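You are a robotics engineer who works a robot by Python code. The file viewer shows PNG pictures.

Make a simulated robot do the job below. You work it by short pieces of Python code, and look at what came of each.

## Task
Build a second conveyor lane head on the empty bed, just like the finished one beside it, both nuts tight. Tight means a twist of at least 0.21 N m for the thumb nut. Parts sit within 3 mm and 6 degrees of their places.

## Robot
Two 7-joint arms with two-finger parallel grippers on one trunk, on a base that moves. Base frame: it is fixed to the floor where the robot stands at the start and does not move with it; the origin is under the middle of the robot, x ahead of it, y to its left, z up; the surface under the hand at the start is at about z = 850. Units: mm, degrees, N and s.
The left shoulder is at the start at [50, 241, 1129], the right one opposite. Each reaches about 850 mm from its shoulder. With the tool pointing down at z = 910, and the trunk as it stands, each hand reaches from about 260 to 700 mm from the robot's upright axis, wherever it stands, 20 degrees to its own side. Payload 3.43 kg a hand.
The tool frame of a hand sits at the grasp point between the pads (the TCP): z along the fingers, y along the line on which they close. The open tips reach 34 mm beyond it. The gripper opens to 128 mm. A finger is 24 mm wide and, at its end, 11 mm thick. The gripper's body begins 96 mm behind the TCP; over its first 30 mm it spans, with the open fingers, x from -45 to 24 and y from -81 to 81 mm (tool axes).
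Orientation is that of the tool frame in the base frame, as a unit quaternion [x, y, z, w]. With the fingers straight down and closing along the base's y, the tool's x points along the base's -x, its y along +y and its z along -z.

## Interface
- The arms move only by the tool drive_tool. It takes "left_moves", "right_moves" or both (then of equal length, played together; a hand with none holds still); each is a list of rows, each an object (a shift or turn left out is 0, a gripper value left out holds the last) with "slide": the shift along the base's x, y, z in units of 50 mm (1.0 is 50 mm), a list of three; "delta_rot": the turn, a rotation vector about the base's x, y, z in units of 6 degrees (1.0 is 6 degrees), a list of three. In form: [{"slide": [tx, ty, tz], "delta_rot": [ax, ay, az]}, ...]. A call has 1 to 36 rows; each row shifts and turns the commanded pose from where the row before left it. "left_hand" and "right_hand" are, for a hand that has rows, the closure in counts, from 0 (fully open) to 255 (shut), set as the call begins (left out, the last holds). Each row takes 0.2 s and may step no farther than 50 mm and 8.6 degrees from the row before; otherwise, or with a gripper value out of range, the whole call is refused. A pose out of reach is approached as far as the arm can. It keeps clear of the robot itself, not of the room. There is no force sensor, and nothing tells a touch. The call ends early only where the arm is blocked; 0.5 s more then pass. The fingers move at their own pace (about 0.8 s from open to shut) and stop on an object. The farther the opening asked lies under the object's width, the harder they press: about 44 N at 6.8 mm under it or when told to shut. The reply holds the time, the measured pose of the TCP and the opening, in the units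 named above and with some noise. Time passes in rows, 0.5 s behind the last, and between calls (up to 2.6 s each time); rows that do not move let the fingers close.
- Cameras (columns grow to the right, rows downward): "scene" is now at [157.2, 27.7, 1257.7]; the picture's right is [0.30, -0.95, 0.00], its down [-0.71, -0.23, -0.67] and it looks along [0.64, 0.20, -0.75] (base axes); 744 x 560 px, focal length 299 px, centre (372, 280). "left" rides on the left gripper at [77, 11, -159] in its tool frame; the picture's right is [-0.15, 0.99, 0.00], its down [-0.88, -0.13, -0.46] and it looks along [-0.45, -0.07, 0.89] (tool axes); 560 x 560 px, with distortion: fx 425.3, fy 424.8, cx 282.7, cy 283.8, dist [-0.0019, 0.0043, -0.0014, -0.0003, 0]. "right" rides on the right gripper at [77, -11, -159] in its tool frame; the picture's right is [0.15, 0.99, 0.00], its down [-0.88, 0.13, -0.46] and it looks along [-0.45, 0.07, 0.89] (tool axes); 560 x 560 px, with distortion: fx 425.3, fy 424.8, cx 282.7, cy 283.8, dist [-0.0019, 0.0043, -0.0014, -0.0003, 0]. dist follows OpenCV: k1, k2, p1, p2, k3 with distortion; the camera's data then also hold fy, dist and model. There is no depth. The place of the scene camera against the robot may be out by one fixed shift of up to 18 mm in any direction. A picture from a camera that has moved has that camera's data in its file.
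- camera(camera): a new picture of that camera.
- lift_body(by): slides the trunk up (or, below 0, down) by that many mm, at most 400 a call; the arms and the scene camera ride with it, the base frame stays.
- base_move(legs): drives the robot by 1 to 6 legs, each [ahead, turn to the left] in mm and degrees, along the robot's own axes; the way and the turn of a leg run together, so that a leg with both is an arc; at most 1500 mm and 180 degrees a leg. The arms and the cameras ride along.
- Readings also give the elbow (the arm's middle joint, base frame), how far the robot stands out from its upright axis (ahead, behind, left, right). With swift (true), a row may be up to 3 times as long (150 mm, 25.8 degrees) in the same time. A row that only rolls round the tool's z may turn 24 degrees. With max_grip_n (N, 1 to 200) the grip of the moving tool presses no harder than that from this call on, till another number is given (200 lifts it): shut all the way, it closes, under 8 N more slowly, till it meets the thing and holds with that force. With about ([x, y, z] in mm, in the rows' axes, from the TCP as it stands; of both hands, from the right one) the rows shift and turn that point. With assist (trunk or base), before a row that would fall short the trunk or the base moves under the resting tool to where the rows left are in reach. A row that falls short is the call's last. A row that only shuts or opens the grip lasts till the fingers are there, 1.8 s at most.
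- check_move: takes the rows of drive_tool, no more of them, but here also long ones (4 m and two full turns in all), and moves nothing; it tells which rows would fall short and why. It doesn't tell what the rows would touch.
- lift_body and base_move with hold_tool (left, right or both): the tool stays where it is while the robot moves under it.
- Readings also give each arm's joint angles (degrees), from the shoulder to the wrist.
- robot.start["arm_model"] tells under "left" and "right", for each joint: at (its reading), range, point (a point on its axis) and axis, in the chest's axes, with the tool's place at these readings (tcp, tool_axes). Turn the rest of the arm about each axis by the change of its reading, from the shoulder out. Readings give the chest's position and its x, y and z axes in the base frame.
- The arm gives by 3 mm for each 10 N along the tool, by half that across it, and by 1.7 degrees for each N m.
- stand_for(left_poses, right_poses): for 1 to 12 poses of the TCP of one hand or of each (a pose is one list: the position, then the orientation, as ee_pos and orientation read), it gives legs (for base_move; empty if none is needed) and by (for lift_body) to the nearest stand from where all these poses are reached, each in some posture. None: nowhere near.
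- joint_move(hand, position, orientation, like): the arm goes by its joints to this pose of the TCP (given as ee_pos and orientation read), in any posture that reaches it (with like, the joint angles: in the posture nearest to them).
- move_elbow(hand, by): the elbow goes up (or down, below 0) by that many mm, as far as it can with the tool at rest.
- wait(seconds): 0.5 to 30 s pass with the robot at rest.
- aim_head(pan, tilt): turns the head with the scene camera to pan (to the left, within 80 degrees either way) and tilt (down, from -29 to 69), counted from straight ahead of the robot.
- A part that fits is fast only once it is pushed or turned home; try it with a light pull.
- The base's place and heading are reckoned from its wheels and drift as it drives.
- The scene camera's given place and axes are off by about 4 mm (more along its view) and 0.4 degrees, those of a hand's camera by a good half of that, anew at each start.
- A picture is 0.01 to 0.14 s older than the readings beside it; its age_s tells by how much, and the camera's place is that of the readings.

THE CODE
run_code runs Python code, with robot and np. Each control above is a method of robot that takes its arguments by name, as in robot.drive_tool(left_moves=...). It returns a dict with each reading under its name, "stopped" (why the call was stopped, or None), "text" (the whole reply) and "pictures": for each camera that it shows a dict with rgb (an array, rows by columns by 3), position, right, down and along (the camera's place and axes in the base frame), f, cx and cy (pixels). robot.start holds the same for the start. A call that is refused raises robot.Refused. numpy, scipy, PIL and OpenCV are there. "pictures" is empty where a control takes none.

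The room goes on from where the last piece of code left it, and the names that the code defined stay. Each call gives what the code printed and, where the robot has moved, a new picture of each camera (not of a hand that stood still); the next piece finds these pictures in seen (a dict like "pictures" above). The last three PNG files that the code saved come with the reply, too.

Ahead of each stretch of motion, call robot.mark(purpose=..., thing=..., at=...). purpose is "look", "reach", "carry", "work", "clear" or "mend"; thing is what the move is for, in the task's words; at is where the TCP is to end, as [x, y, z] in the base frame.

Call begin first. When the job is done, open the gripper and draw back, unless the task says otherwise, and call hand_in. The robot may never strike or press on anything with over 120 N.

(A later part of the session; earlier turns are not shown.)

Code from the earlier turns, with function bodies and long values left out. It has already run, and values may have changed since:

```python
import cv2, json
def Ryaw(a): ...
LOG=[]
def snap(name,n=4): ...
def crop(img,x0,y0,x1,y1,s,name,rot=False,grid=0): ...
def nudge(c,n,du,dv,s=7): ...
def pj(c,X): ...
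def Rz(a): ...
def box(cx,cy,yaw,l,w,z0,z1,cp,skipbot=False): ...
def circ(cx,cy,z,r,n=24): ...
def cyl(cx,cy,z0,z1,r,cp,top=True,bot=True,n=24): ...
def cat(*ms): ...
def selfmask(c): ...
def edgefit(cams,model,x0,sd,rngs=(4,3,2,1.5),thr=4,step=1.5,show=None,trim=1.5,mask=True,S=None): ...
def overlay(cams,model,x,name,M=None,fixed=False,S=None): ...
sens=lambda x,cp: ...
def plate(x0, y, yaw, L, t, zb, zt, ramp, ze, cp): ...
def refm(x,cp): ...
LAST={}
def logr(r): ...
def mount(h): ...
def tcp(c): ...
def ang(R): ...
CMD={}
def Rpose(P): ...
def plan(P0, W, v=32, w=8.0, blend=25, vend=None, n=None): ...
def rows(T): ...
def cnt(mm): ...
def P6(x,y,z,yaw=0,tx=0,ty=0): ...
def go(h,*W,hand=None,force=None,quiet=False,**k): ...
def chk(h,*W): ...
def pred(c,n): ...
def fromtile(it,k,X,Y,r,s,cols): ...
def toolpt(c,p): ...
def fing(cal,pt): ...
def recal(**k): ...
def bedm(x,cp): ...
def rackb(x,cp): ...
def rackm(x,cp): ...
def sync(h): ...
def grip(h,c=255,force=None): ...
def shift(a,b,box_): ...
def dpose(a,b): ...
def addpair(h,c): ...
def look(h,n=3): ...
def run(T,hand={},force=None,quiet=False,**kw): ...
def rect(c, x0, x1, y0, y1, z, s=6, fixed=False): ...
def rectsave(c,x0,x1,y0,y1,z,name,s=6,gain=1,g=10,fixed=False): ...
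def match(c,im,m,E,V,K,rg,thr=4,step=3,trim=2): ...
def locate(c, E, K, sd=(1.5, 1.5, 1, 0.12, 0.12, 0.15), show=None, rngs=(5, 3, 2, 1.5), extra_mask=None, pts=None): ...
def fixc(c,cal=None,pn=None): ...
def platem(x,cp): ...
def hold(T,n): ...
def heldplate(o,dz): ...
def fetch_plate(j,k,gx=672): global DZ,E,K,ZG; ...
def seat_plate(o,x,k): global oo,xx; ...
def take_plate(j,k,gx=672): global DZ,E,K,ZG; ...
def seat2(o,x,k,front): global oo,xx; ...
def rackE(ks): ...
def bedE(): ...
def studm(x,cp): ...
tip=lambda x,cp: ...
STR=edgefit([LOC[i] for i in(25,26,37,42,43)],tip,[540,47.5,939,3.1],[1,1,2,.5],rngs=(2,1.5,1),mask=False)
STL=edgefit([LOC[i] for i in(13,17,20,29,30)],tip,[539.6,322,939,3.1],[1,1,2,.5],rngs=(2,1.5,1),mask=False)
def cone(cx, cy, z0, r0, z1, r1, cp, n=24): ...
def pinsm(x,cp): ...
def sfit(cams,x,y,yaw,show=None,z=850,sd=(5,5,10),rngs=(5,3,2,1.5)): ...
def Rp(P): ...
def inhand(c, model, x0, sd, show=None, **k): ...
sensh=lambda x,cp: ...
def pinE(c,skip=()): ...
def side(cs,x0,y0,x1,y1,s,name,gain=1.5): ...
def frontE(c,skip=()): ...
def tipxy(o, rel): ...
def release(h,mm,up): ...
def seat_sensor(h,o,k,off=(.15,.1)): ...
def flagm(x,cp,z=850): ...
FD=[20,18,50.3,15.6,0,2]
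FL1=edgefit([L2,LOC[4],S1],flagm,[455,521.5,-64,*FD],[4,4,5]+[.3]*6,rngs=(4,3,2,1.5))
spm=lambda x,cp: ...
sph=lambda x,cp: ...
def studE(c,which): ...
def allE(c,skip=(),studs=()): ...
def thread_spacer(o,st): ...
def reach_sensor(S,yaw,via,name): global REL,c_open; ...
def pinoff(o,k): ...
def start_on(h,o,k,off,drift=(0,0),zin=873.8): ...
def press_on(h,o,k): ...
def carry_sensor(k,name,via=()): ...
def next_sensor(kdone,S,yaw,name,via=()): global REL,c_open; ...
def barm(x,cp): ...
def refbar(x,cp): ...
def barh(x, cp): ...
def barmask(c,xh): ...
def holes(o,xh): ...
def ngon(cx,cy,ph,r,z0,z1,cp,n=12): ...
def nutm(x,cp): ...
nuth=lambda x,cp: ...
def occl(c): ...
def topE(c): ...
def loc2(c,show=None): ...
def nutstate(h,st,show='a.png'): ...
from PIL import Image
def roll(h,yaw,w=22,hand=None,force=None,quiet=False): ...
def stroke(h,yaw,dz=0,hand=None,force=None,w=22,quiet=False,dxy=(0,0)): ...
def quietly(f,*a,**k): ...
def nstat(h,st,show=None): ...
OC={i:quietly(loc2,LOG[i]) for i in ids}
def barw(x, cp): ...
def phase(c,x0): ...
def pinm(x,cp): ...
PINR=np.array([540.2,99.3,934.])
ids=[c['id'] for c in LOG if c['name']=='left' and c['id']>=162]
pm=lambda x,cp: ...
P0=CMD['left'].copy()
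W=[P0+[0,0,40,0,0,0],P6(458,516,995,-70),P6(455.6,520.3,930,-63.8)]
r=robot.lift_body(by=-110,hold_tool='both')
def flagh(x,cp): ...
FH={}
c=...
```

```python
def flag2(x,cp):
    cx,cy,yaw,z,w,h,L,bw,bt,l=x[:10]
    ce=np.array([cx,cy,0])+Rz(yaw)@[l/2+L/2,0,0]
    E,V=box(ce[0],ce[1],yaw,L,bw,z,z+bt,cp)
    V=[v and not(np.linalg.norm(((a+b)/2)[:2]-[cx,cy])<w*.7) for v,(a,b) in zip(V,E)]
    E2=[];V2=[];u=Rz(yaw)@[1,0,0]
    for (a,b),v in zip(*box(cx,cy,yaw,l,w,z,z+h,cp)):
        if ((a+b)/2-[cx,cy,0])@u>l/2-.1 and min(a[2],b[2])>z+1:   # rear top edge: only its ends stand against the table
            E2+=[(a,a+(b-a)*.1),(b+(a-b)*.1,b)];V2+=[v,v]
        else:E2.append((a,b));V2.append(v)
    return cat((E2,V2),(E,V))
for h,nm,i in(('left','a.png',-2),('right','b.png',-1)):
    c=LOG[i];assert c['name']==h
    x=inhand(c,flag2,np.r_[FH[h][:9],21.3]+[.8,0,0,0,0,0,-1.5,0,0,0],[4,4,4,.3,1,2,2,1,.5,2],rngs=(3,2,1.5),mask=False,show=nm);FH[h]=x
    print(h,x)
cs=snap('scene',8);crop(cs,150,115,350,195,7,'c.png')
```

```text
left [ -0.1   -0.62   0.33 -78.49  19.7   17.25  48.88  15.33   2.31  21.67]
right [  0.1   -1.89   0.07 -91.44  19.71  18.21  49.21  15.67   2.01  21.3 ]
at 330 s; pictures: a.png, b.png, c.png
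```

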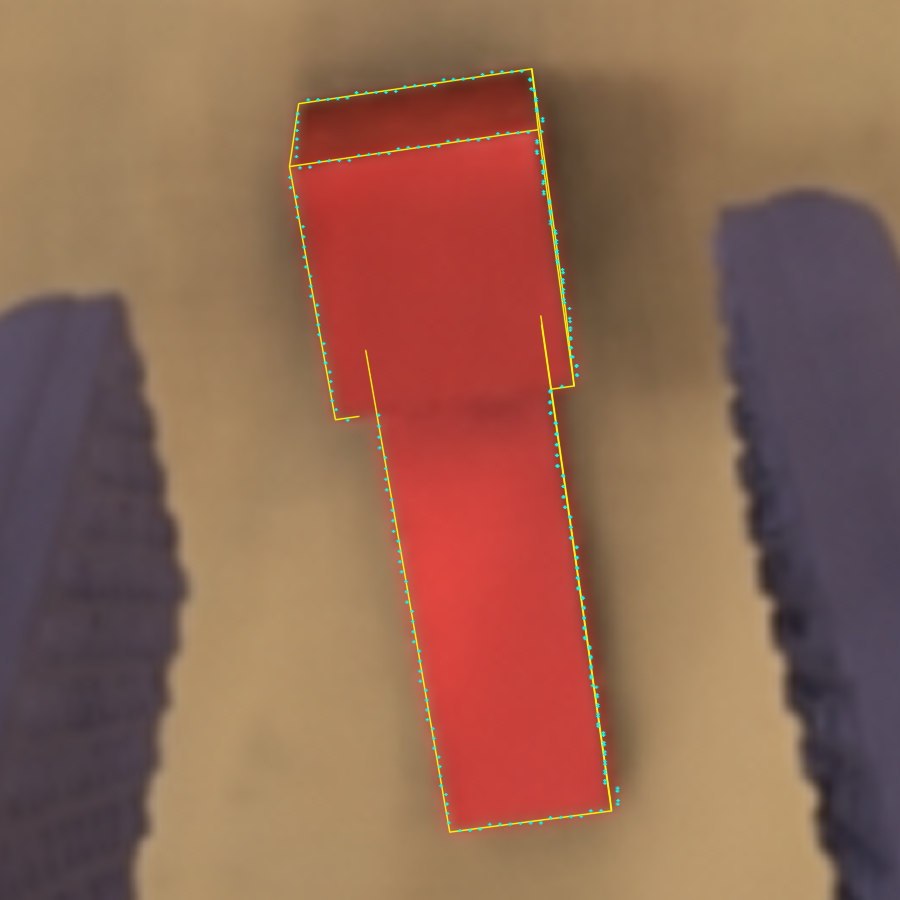

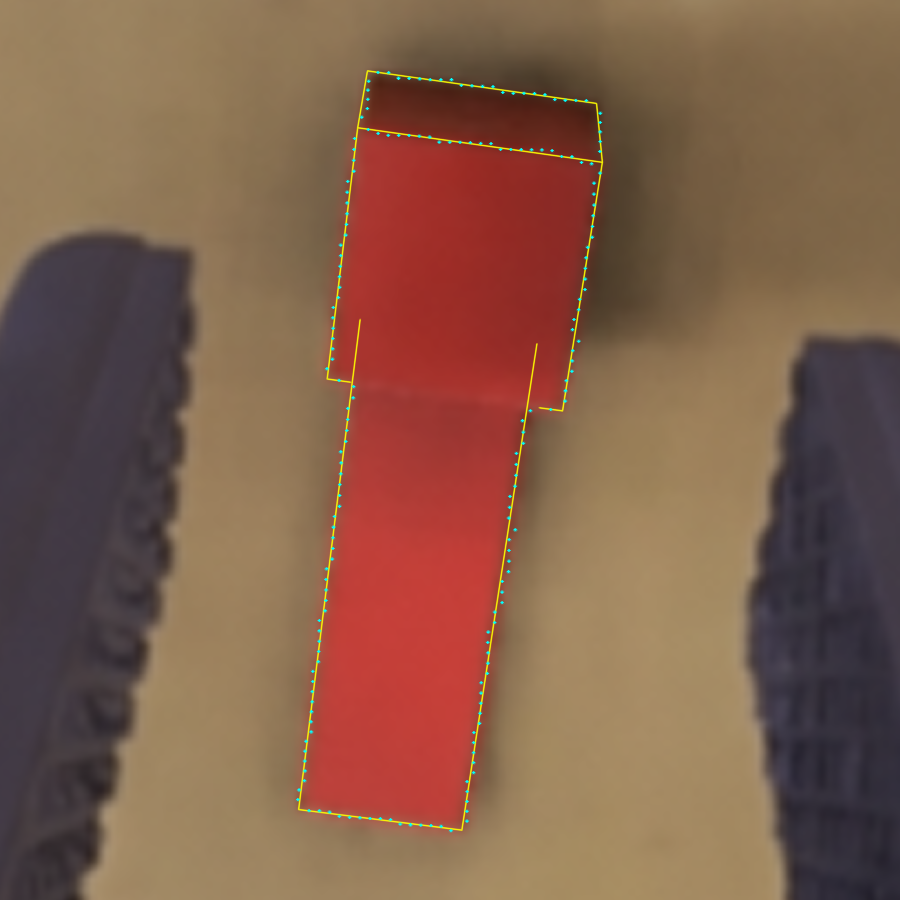

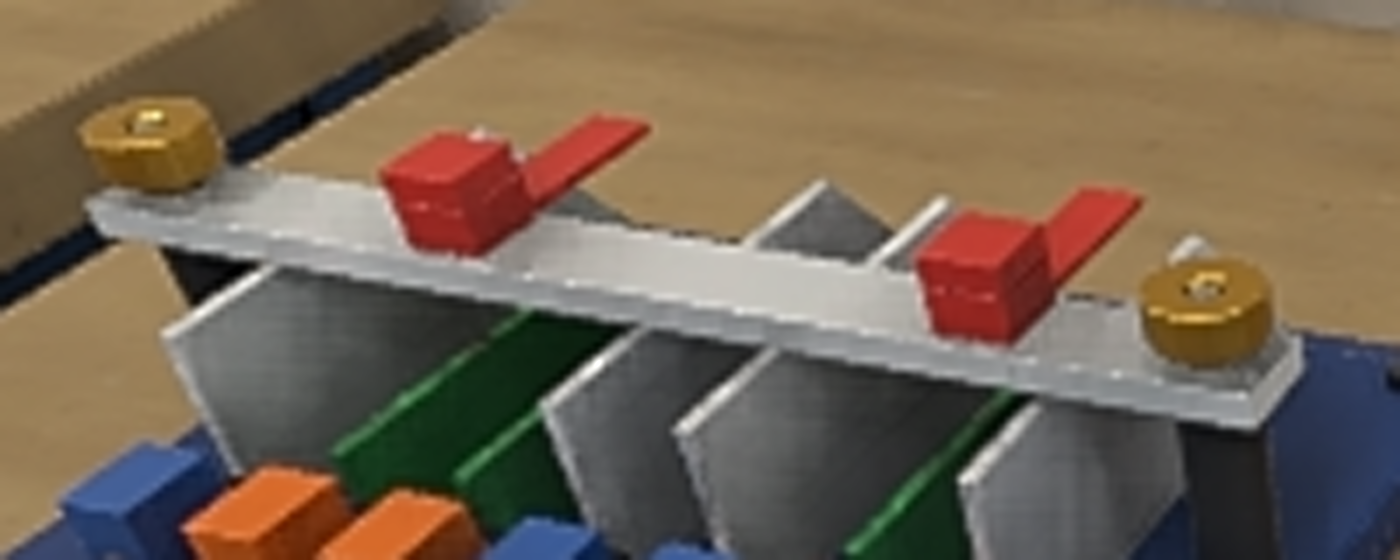

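```python
CMD['right']=np.array([438.1,-98.6,941.3,0.05,0.55,-108.7])
TG={}
for h,i in(('left',-3),('right',-2)):
    c=LOG[i];assert c['name']==h
    p,R=tcp(c);a=(ang(R)+c['read'][3:])/2;Rm=Rpose(np.r_[0,0,0,a])
    x=FH[h];off=Rm@Ryaw(0).T@np.array([x[0],x[1]+(.35 if h=='right' else .2),x[3]])
    t=CMD[h].copy();t[:3]+=off+[0,0,37.3];t[3:5]-=a[:2]*.8;t[5]+=x[2];TG[h]=t;print(h,a,off,t)
chk('left',TG['left'],TG['left']+[0,0,100,0,0,0],P6(520,400,1000,-20),P6(540.2,235.1,1000,0),P6(540.2,235.1,961,0))
chk('right',TG['right'],TG['right']+[0,0,90,0,0,0],P6(540.2,99.3,1000,0),P6(540.2,99.3,961,0))
```

```text
left [  0.12  -0.38 -64.01] [  0.1    0.07 -78.5 ] [455.7  520.37 888.8   -0.09   0.3  -63.47]
right [   0.01    0.57 -108.7 ] [ -2.4    0.41 -91.42] [ 435.7   -98.19  887.18    0.04    0.1  -108.63]
every row is in reach
every row is in reach
at 330 s; pictures: scene
```

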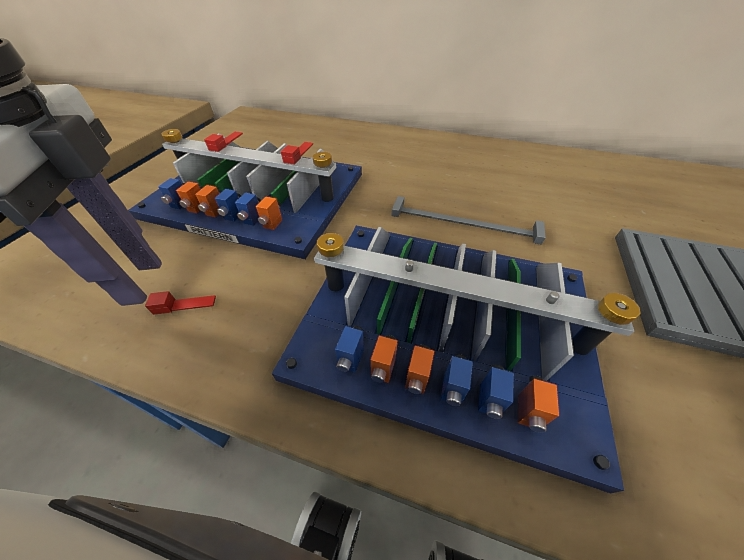

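```python
robot.mark(purpose='reach',thing='both flags',at=TG['right'][:3].round(1).tolist())
T={}
for h in TG: T[h]=plan(CMD[h],[TG[h]+[0,0,25,0,0,0],TG[h]],v=12,n=6)
run(T,{'left':cnt(34),'right':cnt(34)})
FD2=[19.7,17.7,49.05,15.5,2.1,21.5]
def flagstate(h,x0,show=None,sdz=.5,rngs=(4,2,1.5)):
    c=look(h);x=inhand(c,lambda x,cp:flag2(np.r_[x,FD2],cp),x0,[3,3,3,sdz],rngs=rngs,mask=False,show=show);return c,x
for h,nm in(('left','a.png'),('right','b.png')):
    c,x=flagstate(h,[0,-.3,0,-37.3],nm,1.5,(6,4,2,1.5));FH[h]=x;print(h,x)
```

```text
left t 331.7 cmd [455.7  520.37 888.8   -0.09   0.3  -63.47] 
   err cam [ 0.44  0.3   0.08  0.13 -0.58 -0.04] read [-0.4   1.63 -0.4   0.23 -0.52  0.03] open 34.3 q [96, 88, -75, 133, 105, -105, -16]
right t 331.7 cmd [ 435.7   -98.19  887.18    0.04    0.1  -108.63] 
   err cam [ 0.87  1.1  -1.16  0.14 -0.03  0.56] read [-0.7   1.69 -0.28  0.14  0.04  0.4 ] open 34.2 q [95, 74, -71, 142, -69, 104, -1]
left [ -0.13   0.15  -0.21 -36.7 ]
right [  0.26   0.28  -0.5  -36.75]
at 332 s; pictures: scene, right, left, a.png, b.png
```

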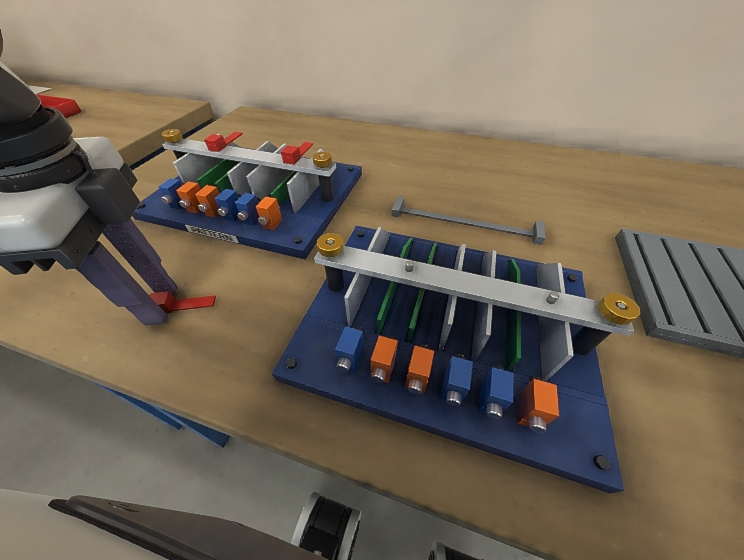

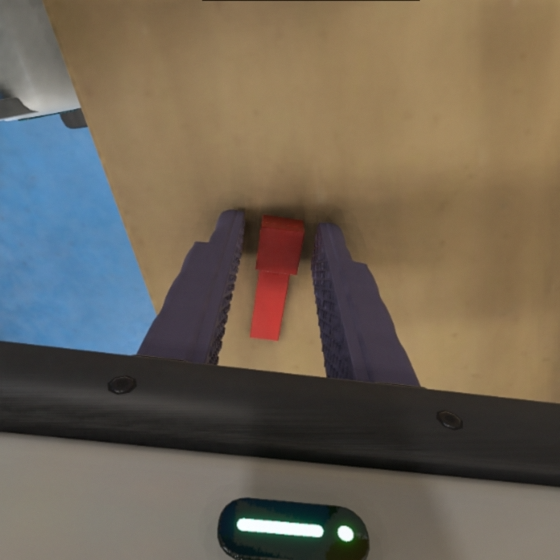

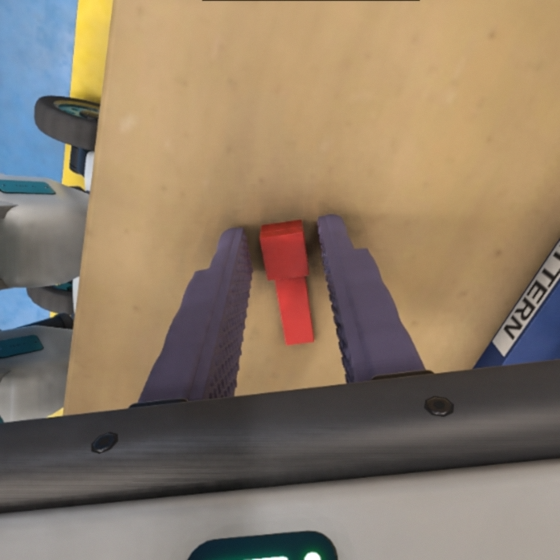

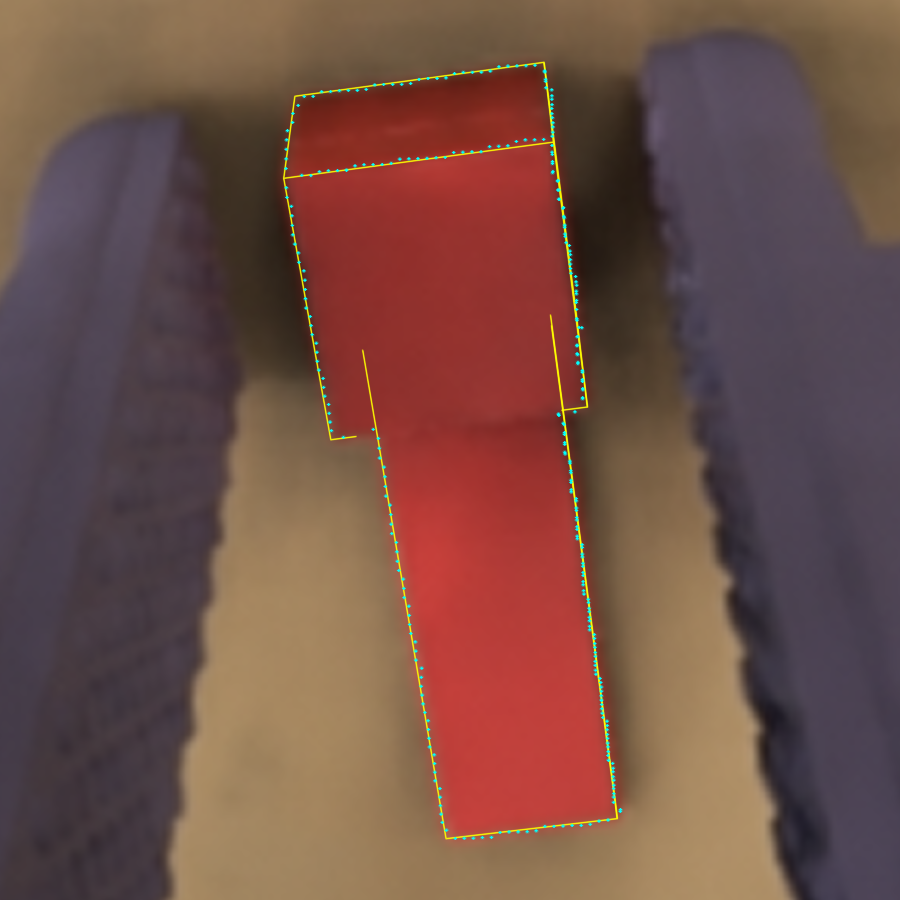

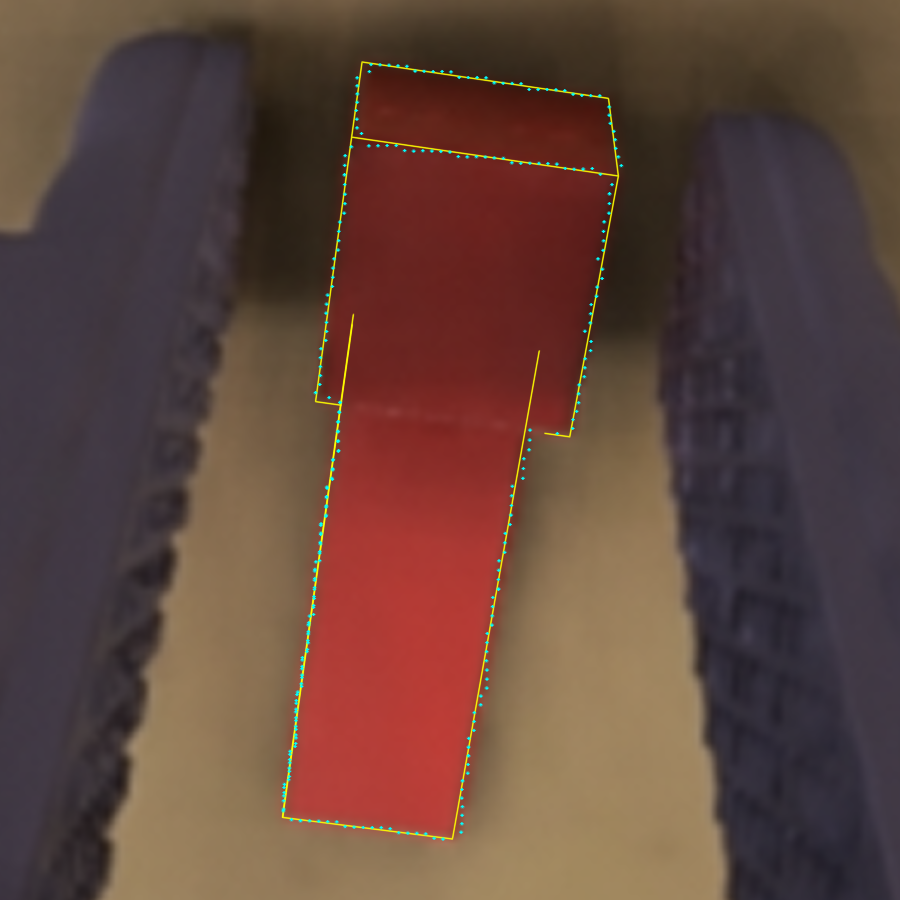

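```python
run({h:np.array([CMD[h],CMD[h]]) for h in('left','right')},{'left':255,'right':255},30)
for h,nm in(('left',None),('right',None)):
    c,x=flagstate(h,FH[h]*[1,0,0,1]+[0,-.3,0,0],nm,.4);FH[h]=x;print(h,x)
assert 17<LAST['right']['o']<21
robot.mark(purpose='carry',thing='right flag',at=[540.2,99.3,961.5])
P0=CMD['right'].copy()
go('right',P0+[3,3,95,0,0,10],P6(540.6,99.3,1005,-3),P6(540.6,99.3,979,0),v=30,blend=28)
def occl(c):
    m=np.zeros((560,560),np.uint8);f=fixc(c,pn=np.zeros(6))
    def hull(pts):
        pts=np.array(pts,float);pts=pts[((pts-f['position'])@f['_R'][:,2])>60]
        if len(pts)>2:cv2.fillConvexPoly(m,cv2.convexHull(np.clip(pj(f,pts),-3000,3000).astype(np.int32)),1)
    ys=np.linspace(29,341,14)
    for y0,y1 in zip(ys[:-1],ys[1:]):hull([[x,y,z] for x in(524,557) for y in(y0,y1) for z in(916,927)])
    for s in(STL,STR):
        hull([[s[0]+a,s[1]+b,z] for a in(-12,12) for b in(-12,12) for z in(866,918)]);hull([[s[0]+a,s[1]+b,z] for a in(-16,16) for b in(-16,16) for z in(925,940)])
    p=tcp(c)[0];hull([p+[a,b,z] for a in(-14,63) for b in(-13,13) for z in(-39,-17)])
    return m>0
def flagpos(h,pin,show='a.png'):
    c,x=flagstate(h,FH[h],None,.3);o=loc2(c)
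    p=tipxy(o,[x[0],x[1],x[3]]);print('in hand',x,'base centre - pin',p-[pin[0],pin[1],0],'yaw',o['tcp'][5]+x[2],'tcp-cmd',o['tcp']-CMD[h])
    def mm(_,cp): return cat(cone(pin[0],pin[1],924.6,3.66,934,3,cp),box(540.2,184.6,0,28,308,917.5,924.6,cp),box(p[0],p[1],o['tcp'][5]+x[2],21.5,19.7,p[2],p[2]+17.7,cp))
    a=cv2.resize(np.clip(c['rgb'][170:310,200:360]*1.25,0,255).astype(np.uint8),None,fx=7,fy=7,interpolation=cv2.INTER_CUBIC)
    for (u,v),vis in zip(*mm(0,o['position'])):
        if not vis:continue
        q=(pj(o,np.linspace(u,v,40))-[200,170]+.5)*7-.5
        for k in range(0,39,1 if np.linalg.norm(u-v)<100 else 2):cv2.line(a,tuple((q[k]*16).astype(int)),tuple((q[k+1]*16).astype(int)),(255,255,0),1,cv2.LINE_AA,4)
    Image.fromarray(a).save(show);return o,x,p
o,x,p=flagpos('right',PINR)
```

```text
left t 334.4 cmd [455.7  520.37 888.8   -0.09   0.3  -63.47] 
   err cam [-0.6  -0.31 -1.18  0.05 -0.19 -0.01] read [-0.5   1.63 -0.8   0.22 -0.11 -0.13] open 19.2 q [96, 88, -75, 133, 105, -106, -16]
right t 334.4 cmd [ 435.7   -98.19  887.18    0.04    0.1  -108.63] 
   err cam [-1.15  0.39  0.27 -0.36 -0.18 -0.15] read [-0.6   2.09 -0.18 -0.52 -0.02 -0.18] open 19.4 q [95, 74, -71, 142, -70, 104, 0]
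left [  0.11  -0.06   0.29 -36.21]
right [  0.57  -0.06   0.13 -37.07]
right t 338.2 cmd [540.6  99.3 979.    0.    0.    0. ] 
   err cam [-0.28  1.04 -0.24  0.22  0.1   0.14] read [ 0.    0.4  -0.2   0.23  0.12  0.23] open 19.4 q [115, 26, -84, 104, -64, 100, -99]
locate 188 d [-0.85 -1.21  0.86 -0.    0.03 -0.1 ] +- [0.11 0.1  0.13 0.05 0.06 0.02] n 888 med 0.28 tcp [539.47  99.12 979.62   0.21   0.12   0.04]
in hand [  0.87  -0.15   0.13 -37.12] base centre - pin [  0.06  -0.19 942.5 ] yaw 0.1724540419337545 tcp-cmd [-1.13 -0.18  0.62  0.21  0.12  0.04]
at 338 s; pictures: scene, right, left, a.png
```

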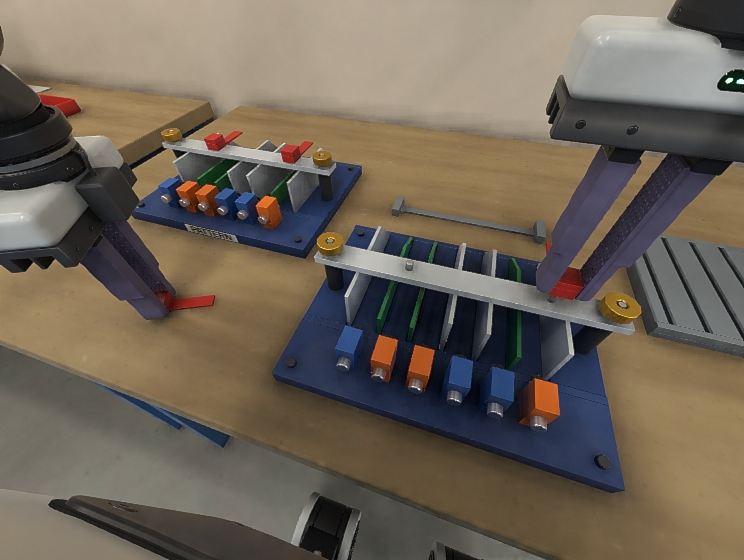

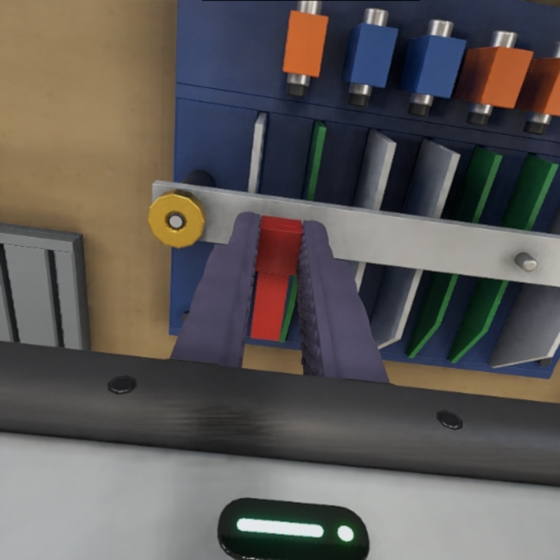

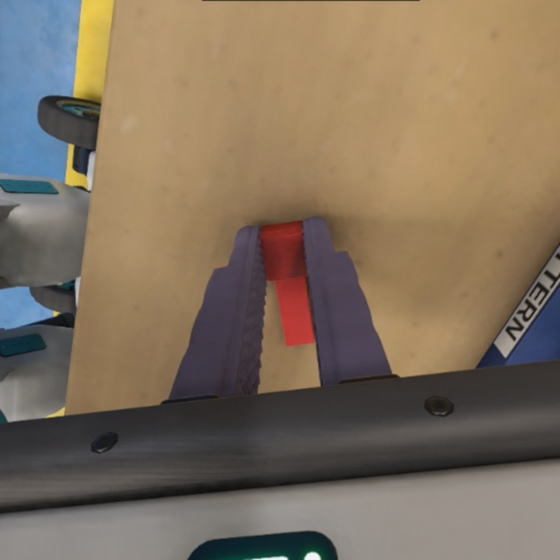

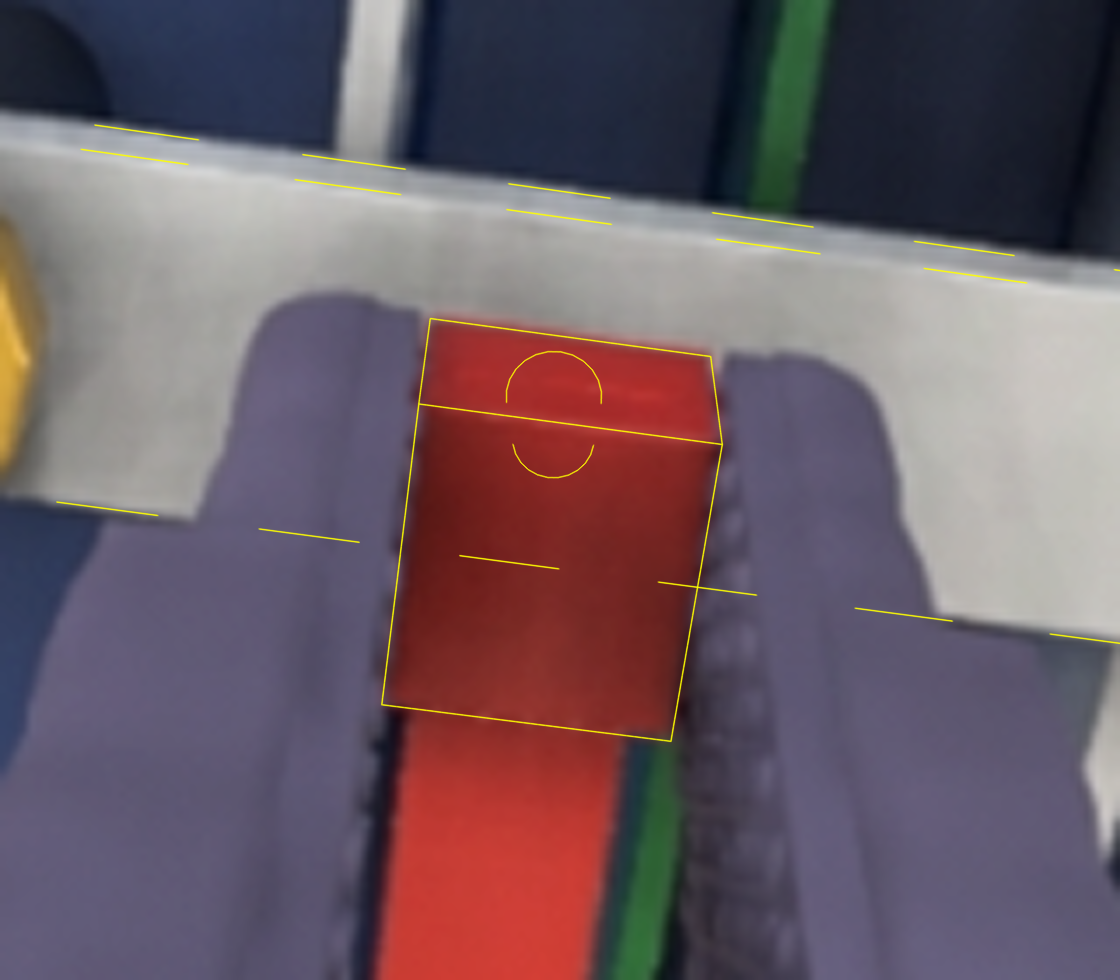

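```python
P0=CMD['right'].copy()
go('right',P0+[.15,.2,-3,-.1,0,-.1],P0+[.15,.2,-12.5,-.1,0,-.1],v=3.5,blend=1)
o,x,p=flagpos('right',PINR)
```

```text
right t 339.5 cmd [540.75  99.5  966.5   -0.1    0.    -0.1 ] 
   err cam [-0.6  -0.19 -0.58  0.24  0.27  0.23] read [-0.25  1.8   0.5   0.1   0.23  0.21] open 19.4 q [114, 26, -86, 105, -65, 98, -98]
locate 189 d [-0.61  0.18  1.24 -0.01 -0.01 -0.09] +- [0.1  0.09 0.12 0.05 0.06 0.02] n 859 med 0.27 tcp [539.54  99.49 967.16   0.13   0.26   0.03]
in hand [  0.8   -0.19   0.18 -37.01] base centre - pin [ -0.03   0.08 930.14] yaw 0.21561792181572767 tcp-cmd [-1.21 -0.01  0.66  0.23  0.26  0.13]
at 340 s; pictures: scene, right, a.png
```

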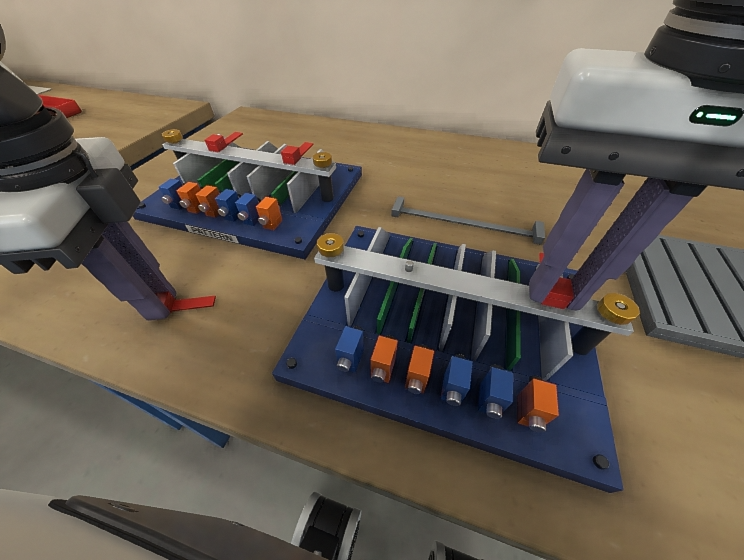

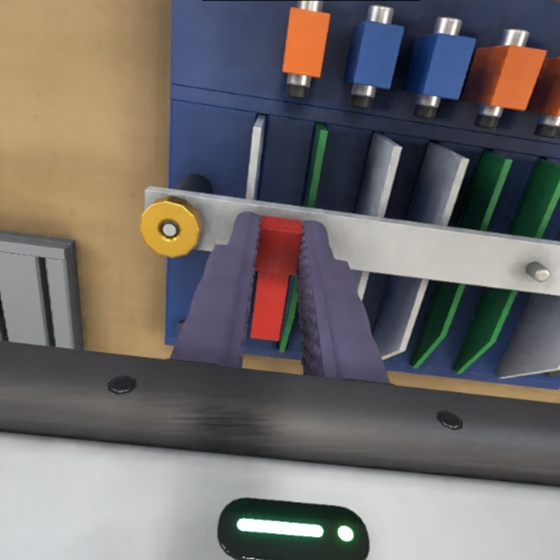

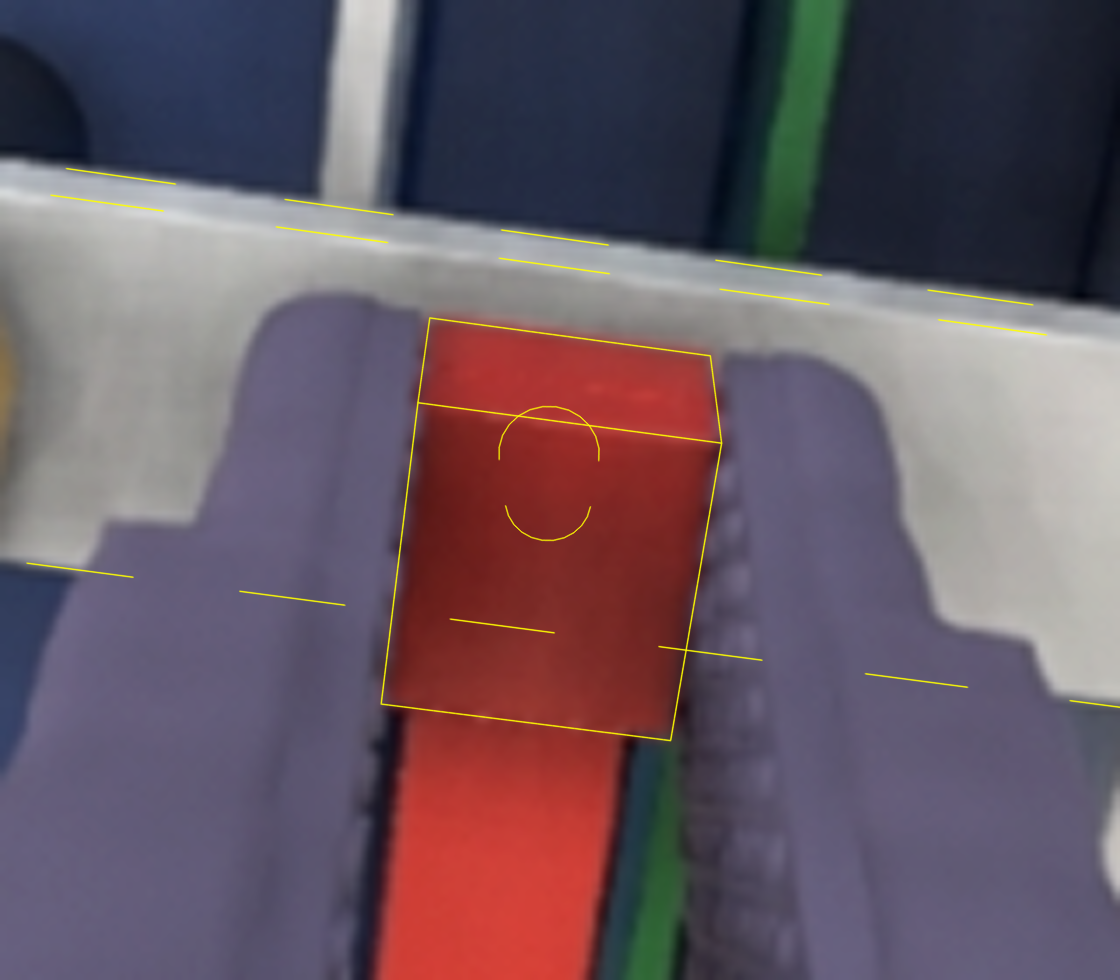

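```python
robot.mark(purpose='work',thing='right flag',at=[540,99.4,961.6])
P0=CMD['right'].copy()
go('right',P0+[0,0,-9.5,0,0,0],v=3.2)
o,x,p=flagpos('right',PINR)
```

```text
right t 340.7 cmd [540.75  99.5  957.    -0.1    0.    -0.1 ] 
   err cam [-1.88  0.3   5.18  0.1  -0.17  0.29] read [-1.65  0.5   5.    0.1  -0.11  0.21] open 19.4 q [114, 26, -86, 106, -65, 98, -98]
locate 190 d [ 0.04 -0.59  1.42  0.04  0.01 -0.06] +- [0.09 0.09 0.12 0.05 0.06 0.02] n 865 med 0.29 tcp [538.91  99.21 963.6    0.04  -0.16   0.13]
in hand [  0.81  -0.24   0.17 -36.98] base centre - pin [ -0.37  -0.3  926.62] yaw 0.30289501478924863 tcp-cmd [-1.84 -0.29  6.6   0.14 -0.16  0.23]
at 341 s; pictures: scene, right, a.png
```

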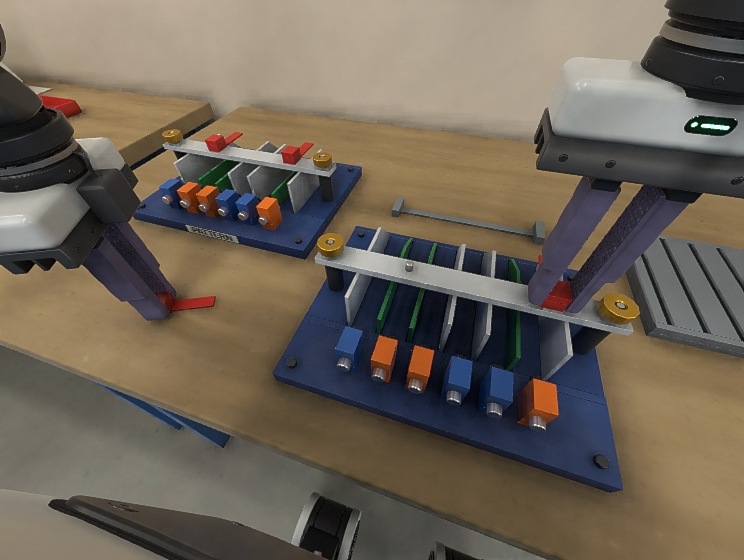

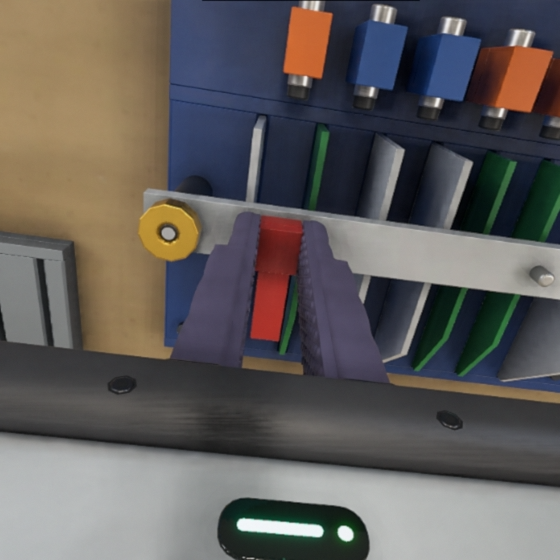

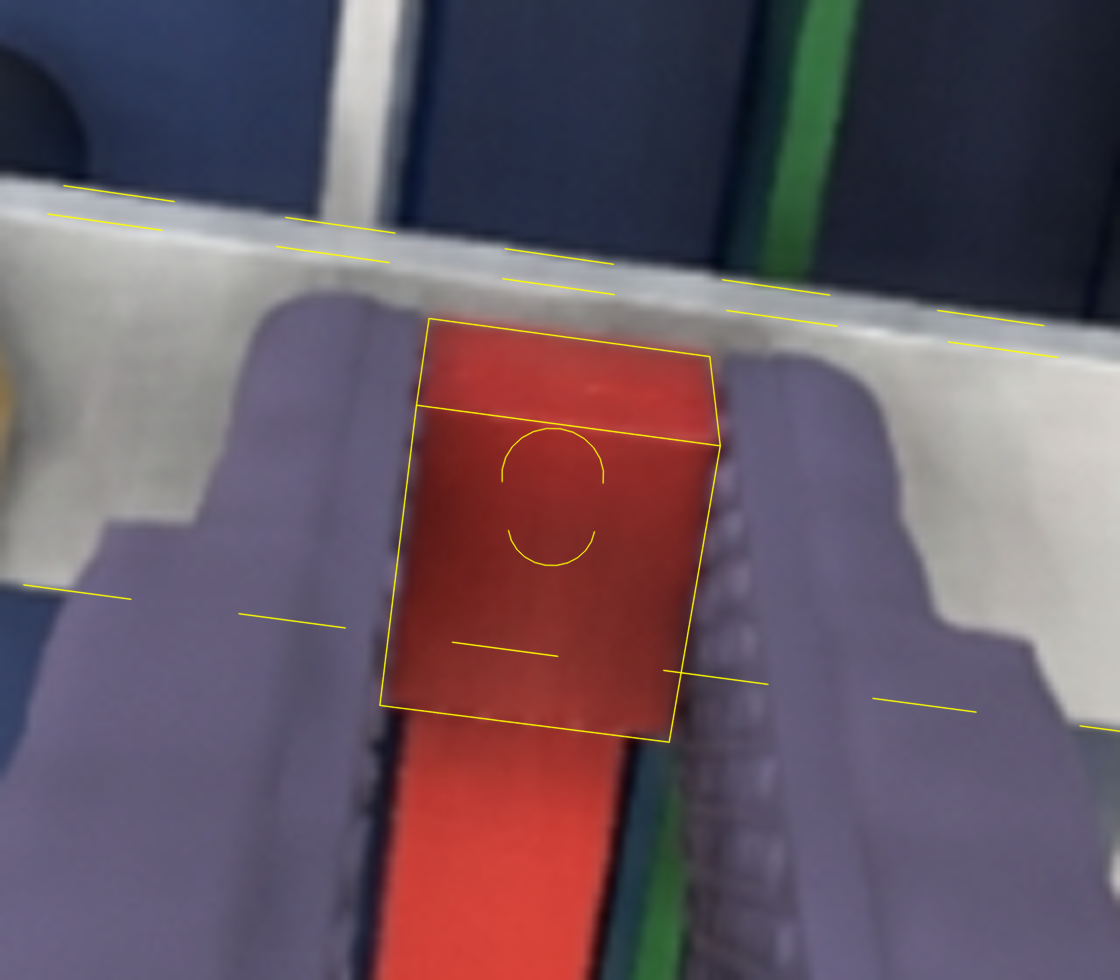

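```python
cs=snap('scene',10);crop(cs,515,265,645,335,10,'a.png')
c=LOG[-2];o=quietly(loc2,c)
def barw2(x,cp):
    xc,zt,w,th=x;E=[];V=[]
    for y0,y1 in((130,160),(160,190),(190,220),(66,76)):
        for X,Z in((xc-w/2,zt),(xc+w/2,zt),(xc-w/2,zt-th)):E.append((np.array([X,y0,Z]),np.array([X,y1,Z])));V.append(True)
    return E,V
print(edgefit([o],barw2,[540.2,925,28,7.5],[.15,3,.1,1],rngs=(2,1.5,1.2),show='b.png'))
print(edgefit([o],lambda x,cp:cat(ngon(x[0],x[1],x[2],13.4,x[3]-9.3,x[3],cp),circ(x[0],x[1],x[3],4.75)),[STR[0],STR[1],-11,938.5],[.2,.2,10,3],rngs=(3,2,1.5),show='c.png'))
```

```text
[540.14 923.71  28.07   7.64]
[539.84  47.56  -7.6  938.73]
at 341 s; pictures: a.png, b.png, c.png
```

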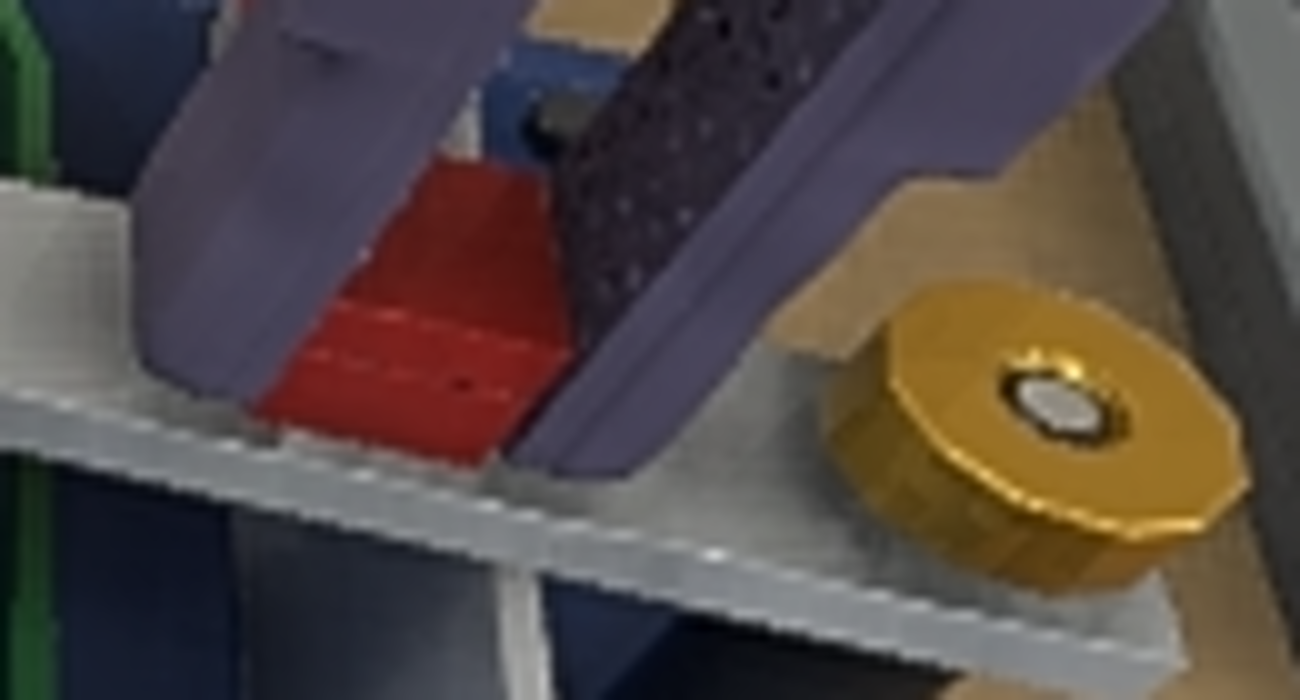

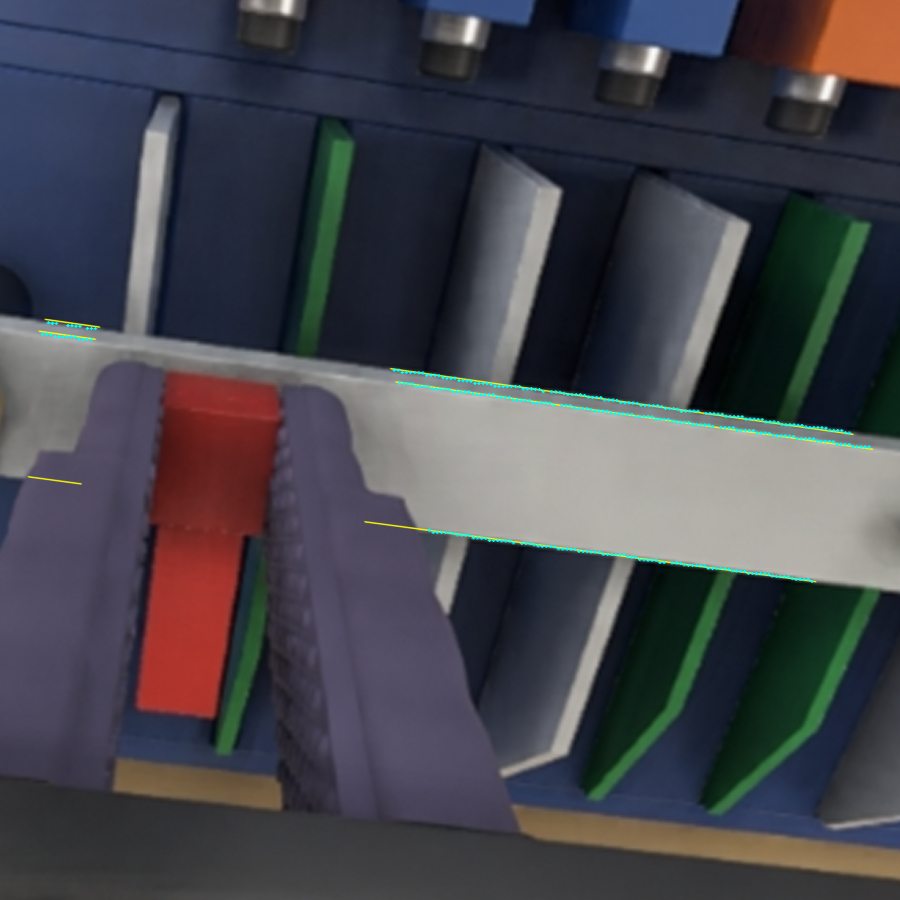

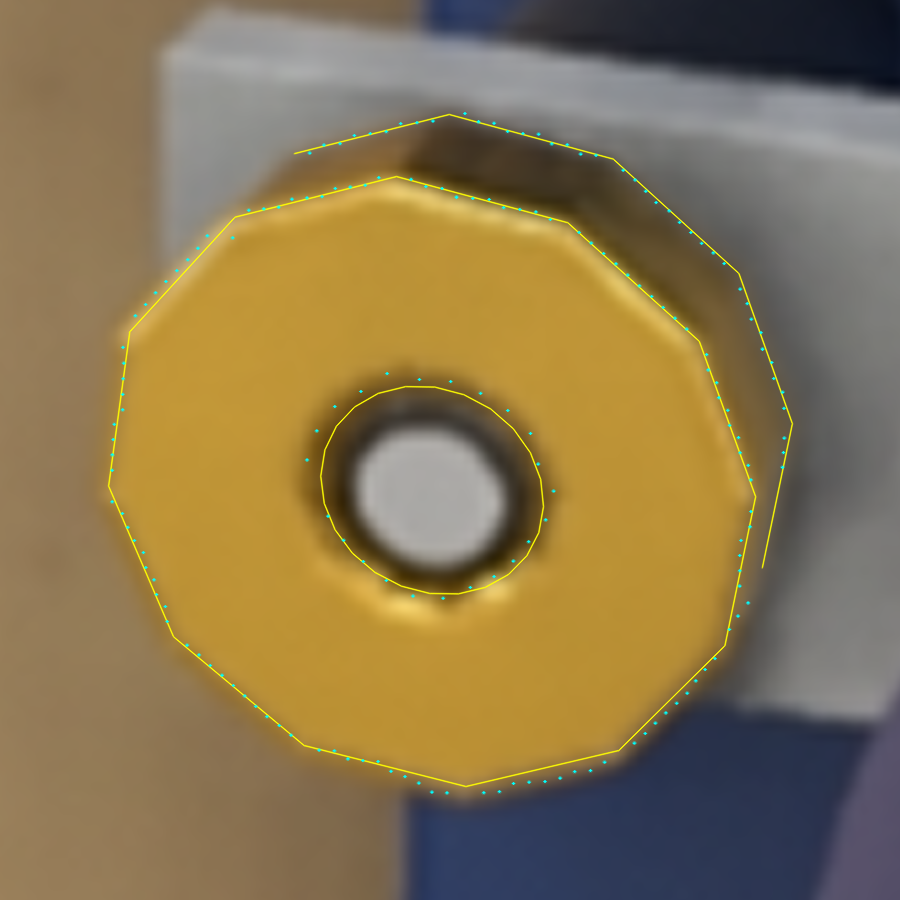

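```python
f=fixc(cs)
def ray(c,u,v,z):
    d=c['_R']@np.array([(u-c['cx'])/c['f'],(v-c['cy'])/c['f'],1]);return c['position']+d*(z-c['position'][2])/d[2]
for nm,(u,v,z) in dict(pnL=(171.5,132.5,938.5),pnR=(322,156,938.5),pfL=(214,137,943),pfR=(290.5,149,943),nR=(621,305.5,938.5),nL=(330,241,938.5)).items(): print(nm,ray(f,u,v,z))
crop(cs,150,115,350,195,7,'c.png',grid=10)
```

```text
pnL [713.54 685.69 938.5 ]
pnR [713.33 409.62 938.5 ]
pfL [711.83 597.38 943.  ]
pfR [711.17 459.83 943.  ]
nR [540.17  46.42 938.5 ]
nL [541.23 322.7  938.5 ]
at 341 s; pictures: c.png
```

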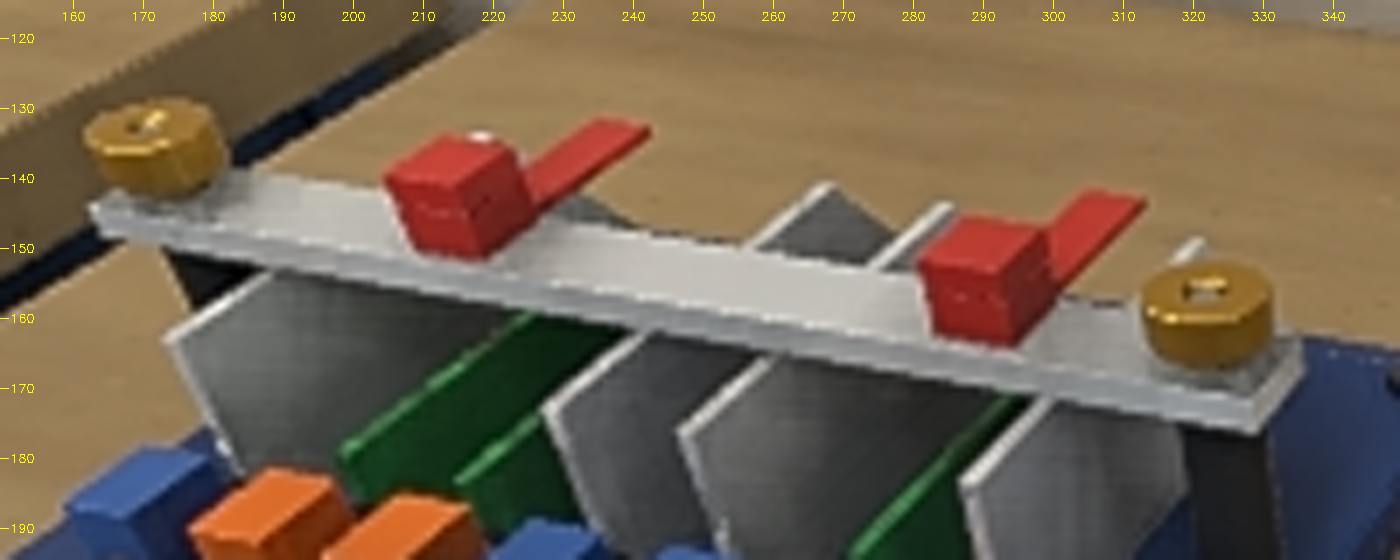

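```python
def xf(EV,o,yaw):
    E,V=EV;return [(o+Rz(yaw)@a,o+Rz(yaw)@b) for a,b in E],V
def barflags(x,cp,ours=False):
    # xc,yc,yaw,th, yR,gR,yL,gL,h
    o=np.array([x[0],x[1],924.6]);cl=Rz(x[2]).T@(cp-o);E=[];V=[]
    segs=((-30,30),(65,90),(-122,-102)) if ours else ((-60,20),(80,110),(-120,-108))
    for y0,y1 in segs:
        for X,Z in((-14,0),(14,0),(-14,-x[3])):E.append((np.array([X,y0,Z]),np.array([X,y1,Z])));V.append(not(X>0 and y0<-100))
    for y0,y1 in((-102,-60),):
        for X,Z in((-14,0),(-14,-x[3])):E.append((np.array([X,y0,Z]),np.array([X,y1,Z])));V.append(True)
    if ours:
        for X,Z in((-10.75-.35,0),(-10.75-.35,x[8]),(10.75-.35,x[8])):E.append((np.array([X,x[4]-8,x[5]+Z]),np.array([X,x[4]+3,x[5]+Z])));V.append(True)
    else:
        for y,g in((x[4],x[5]),(x[6],x[7])):
            e,v=box(0,y,0,21.5,19.7,g,g+x[8],cl);E+=list(e);V+=list(v)
    return xf((E,V),o,x[2])
x=edgefit([f],barflags,[713.4,547.6,0,7.6,-87,1,50,1,17.7],[3,.01,1,1,3,3,3,3,1],rngs=(2,1.5,1.2,1),mask=False,show='a.png',trim=.8,step=1);print(x)
x=edgefit([f],lambda x,cp:barflags(x,cp,True),[540.7,184.6,0,7.6,-85.3,1,50,1,17.7],[3,.01,1,1,.01,3,3,3,1],rngs=(2,1.5,1.2,1),mask=False,show='b.png',trim=.8,step=1);print(x)
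```

```text
[715.04 547.6    0.19   7.76 -86.27   1.35  50.09   1.18  17.6 ]
[539.12 184.6    1.63   9.32 -85.3   -1.53  50.     1.    17.77]
at 341 s; pictures: a.png, b.png
```

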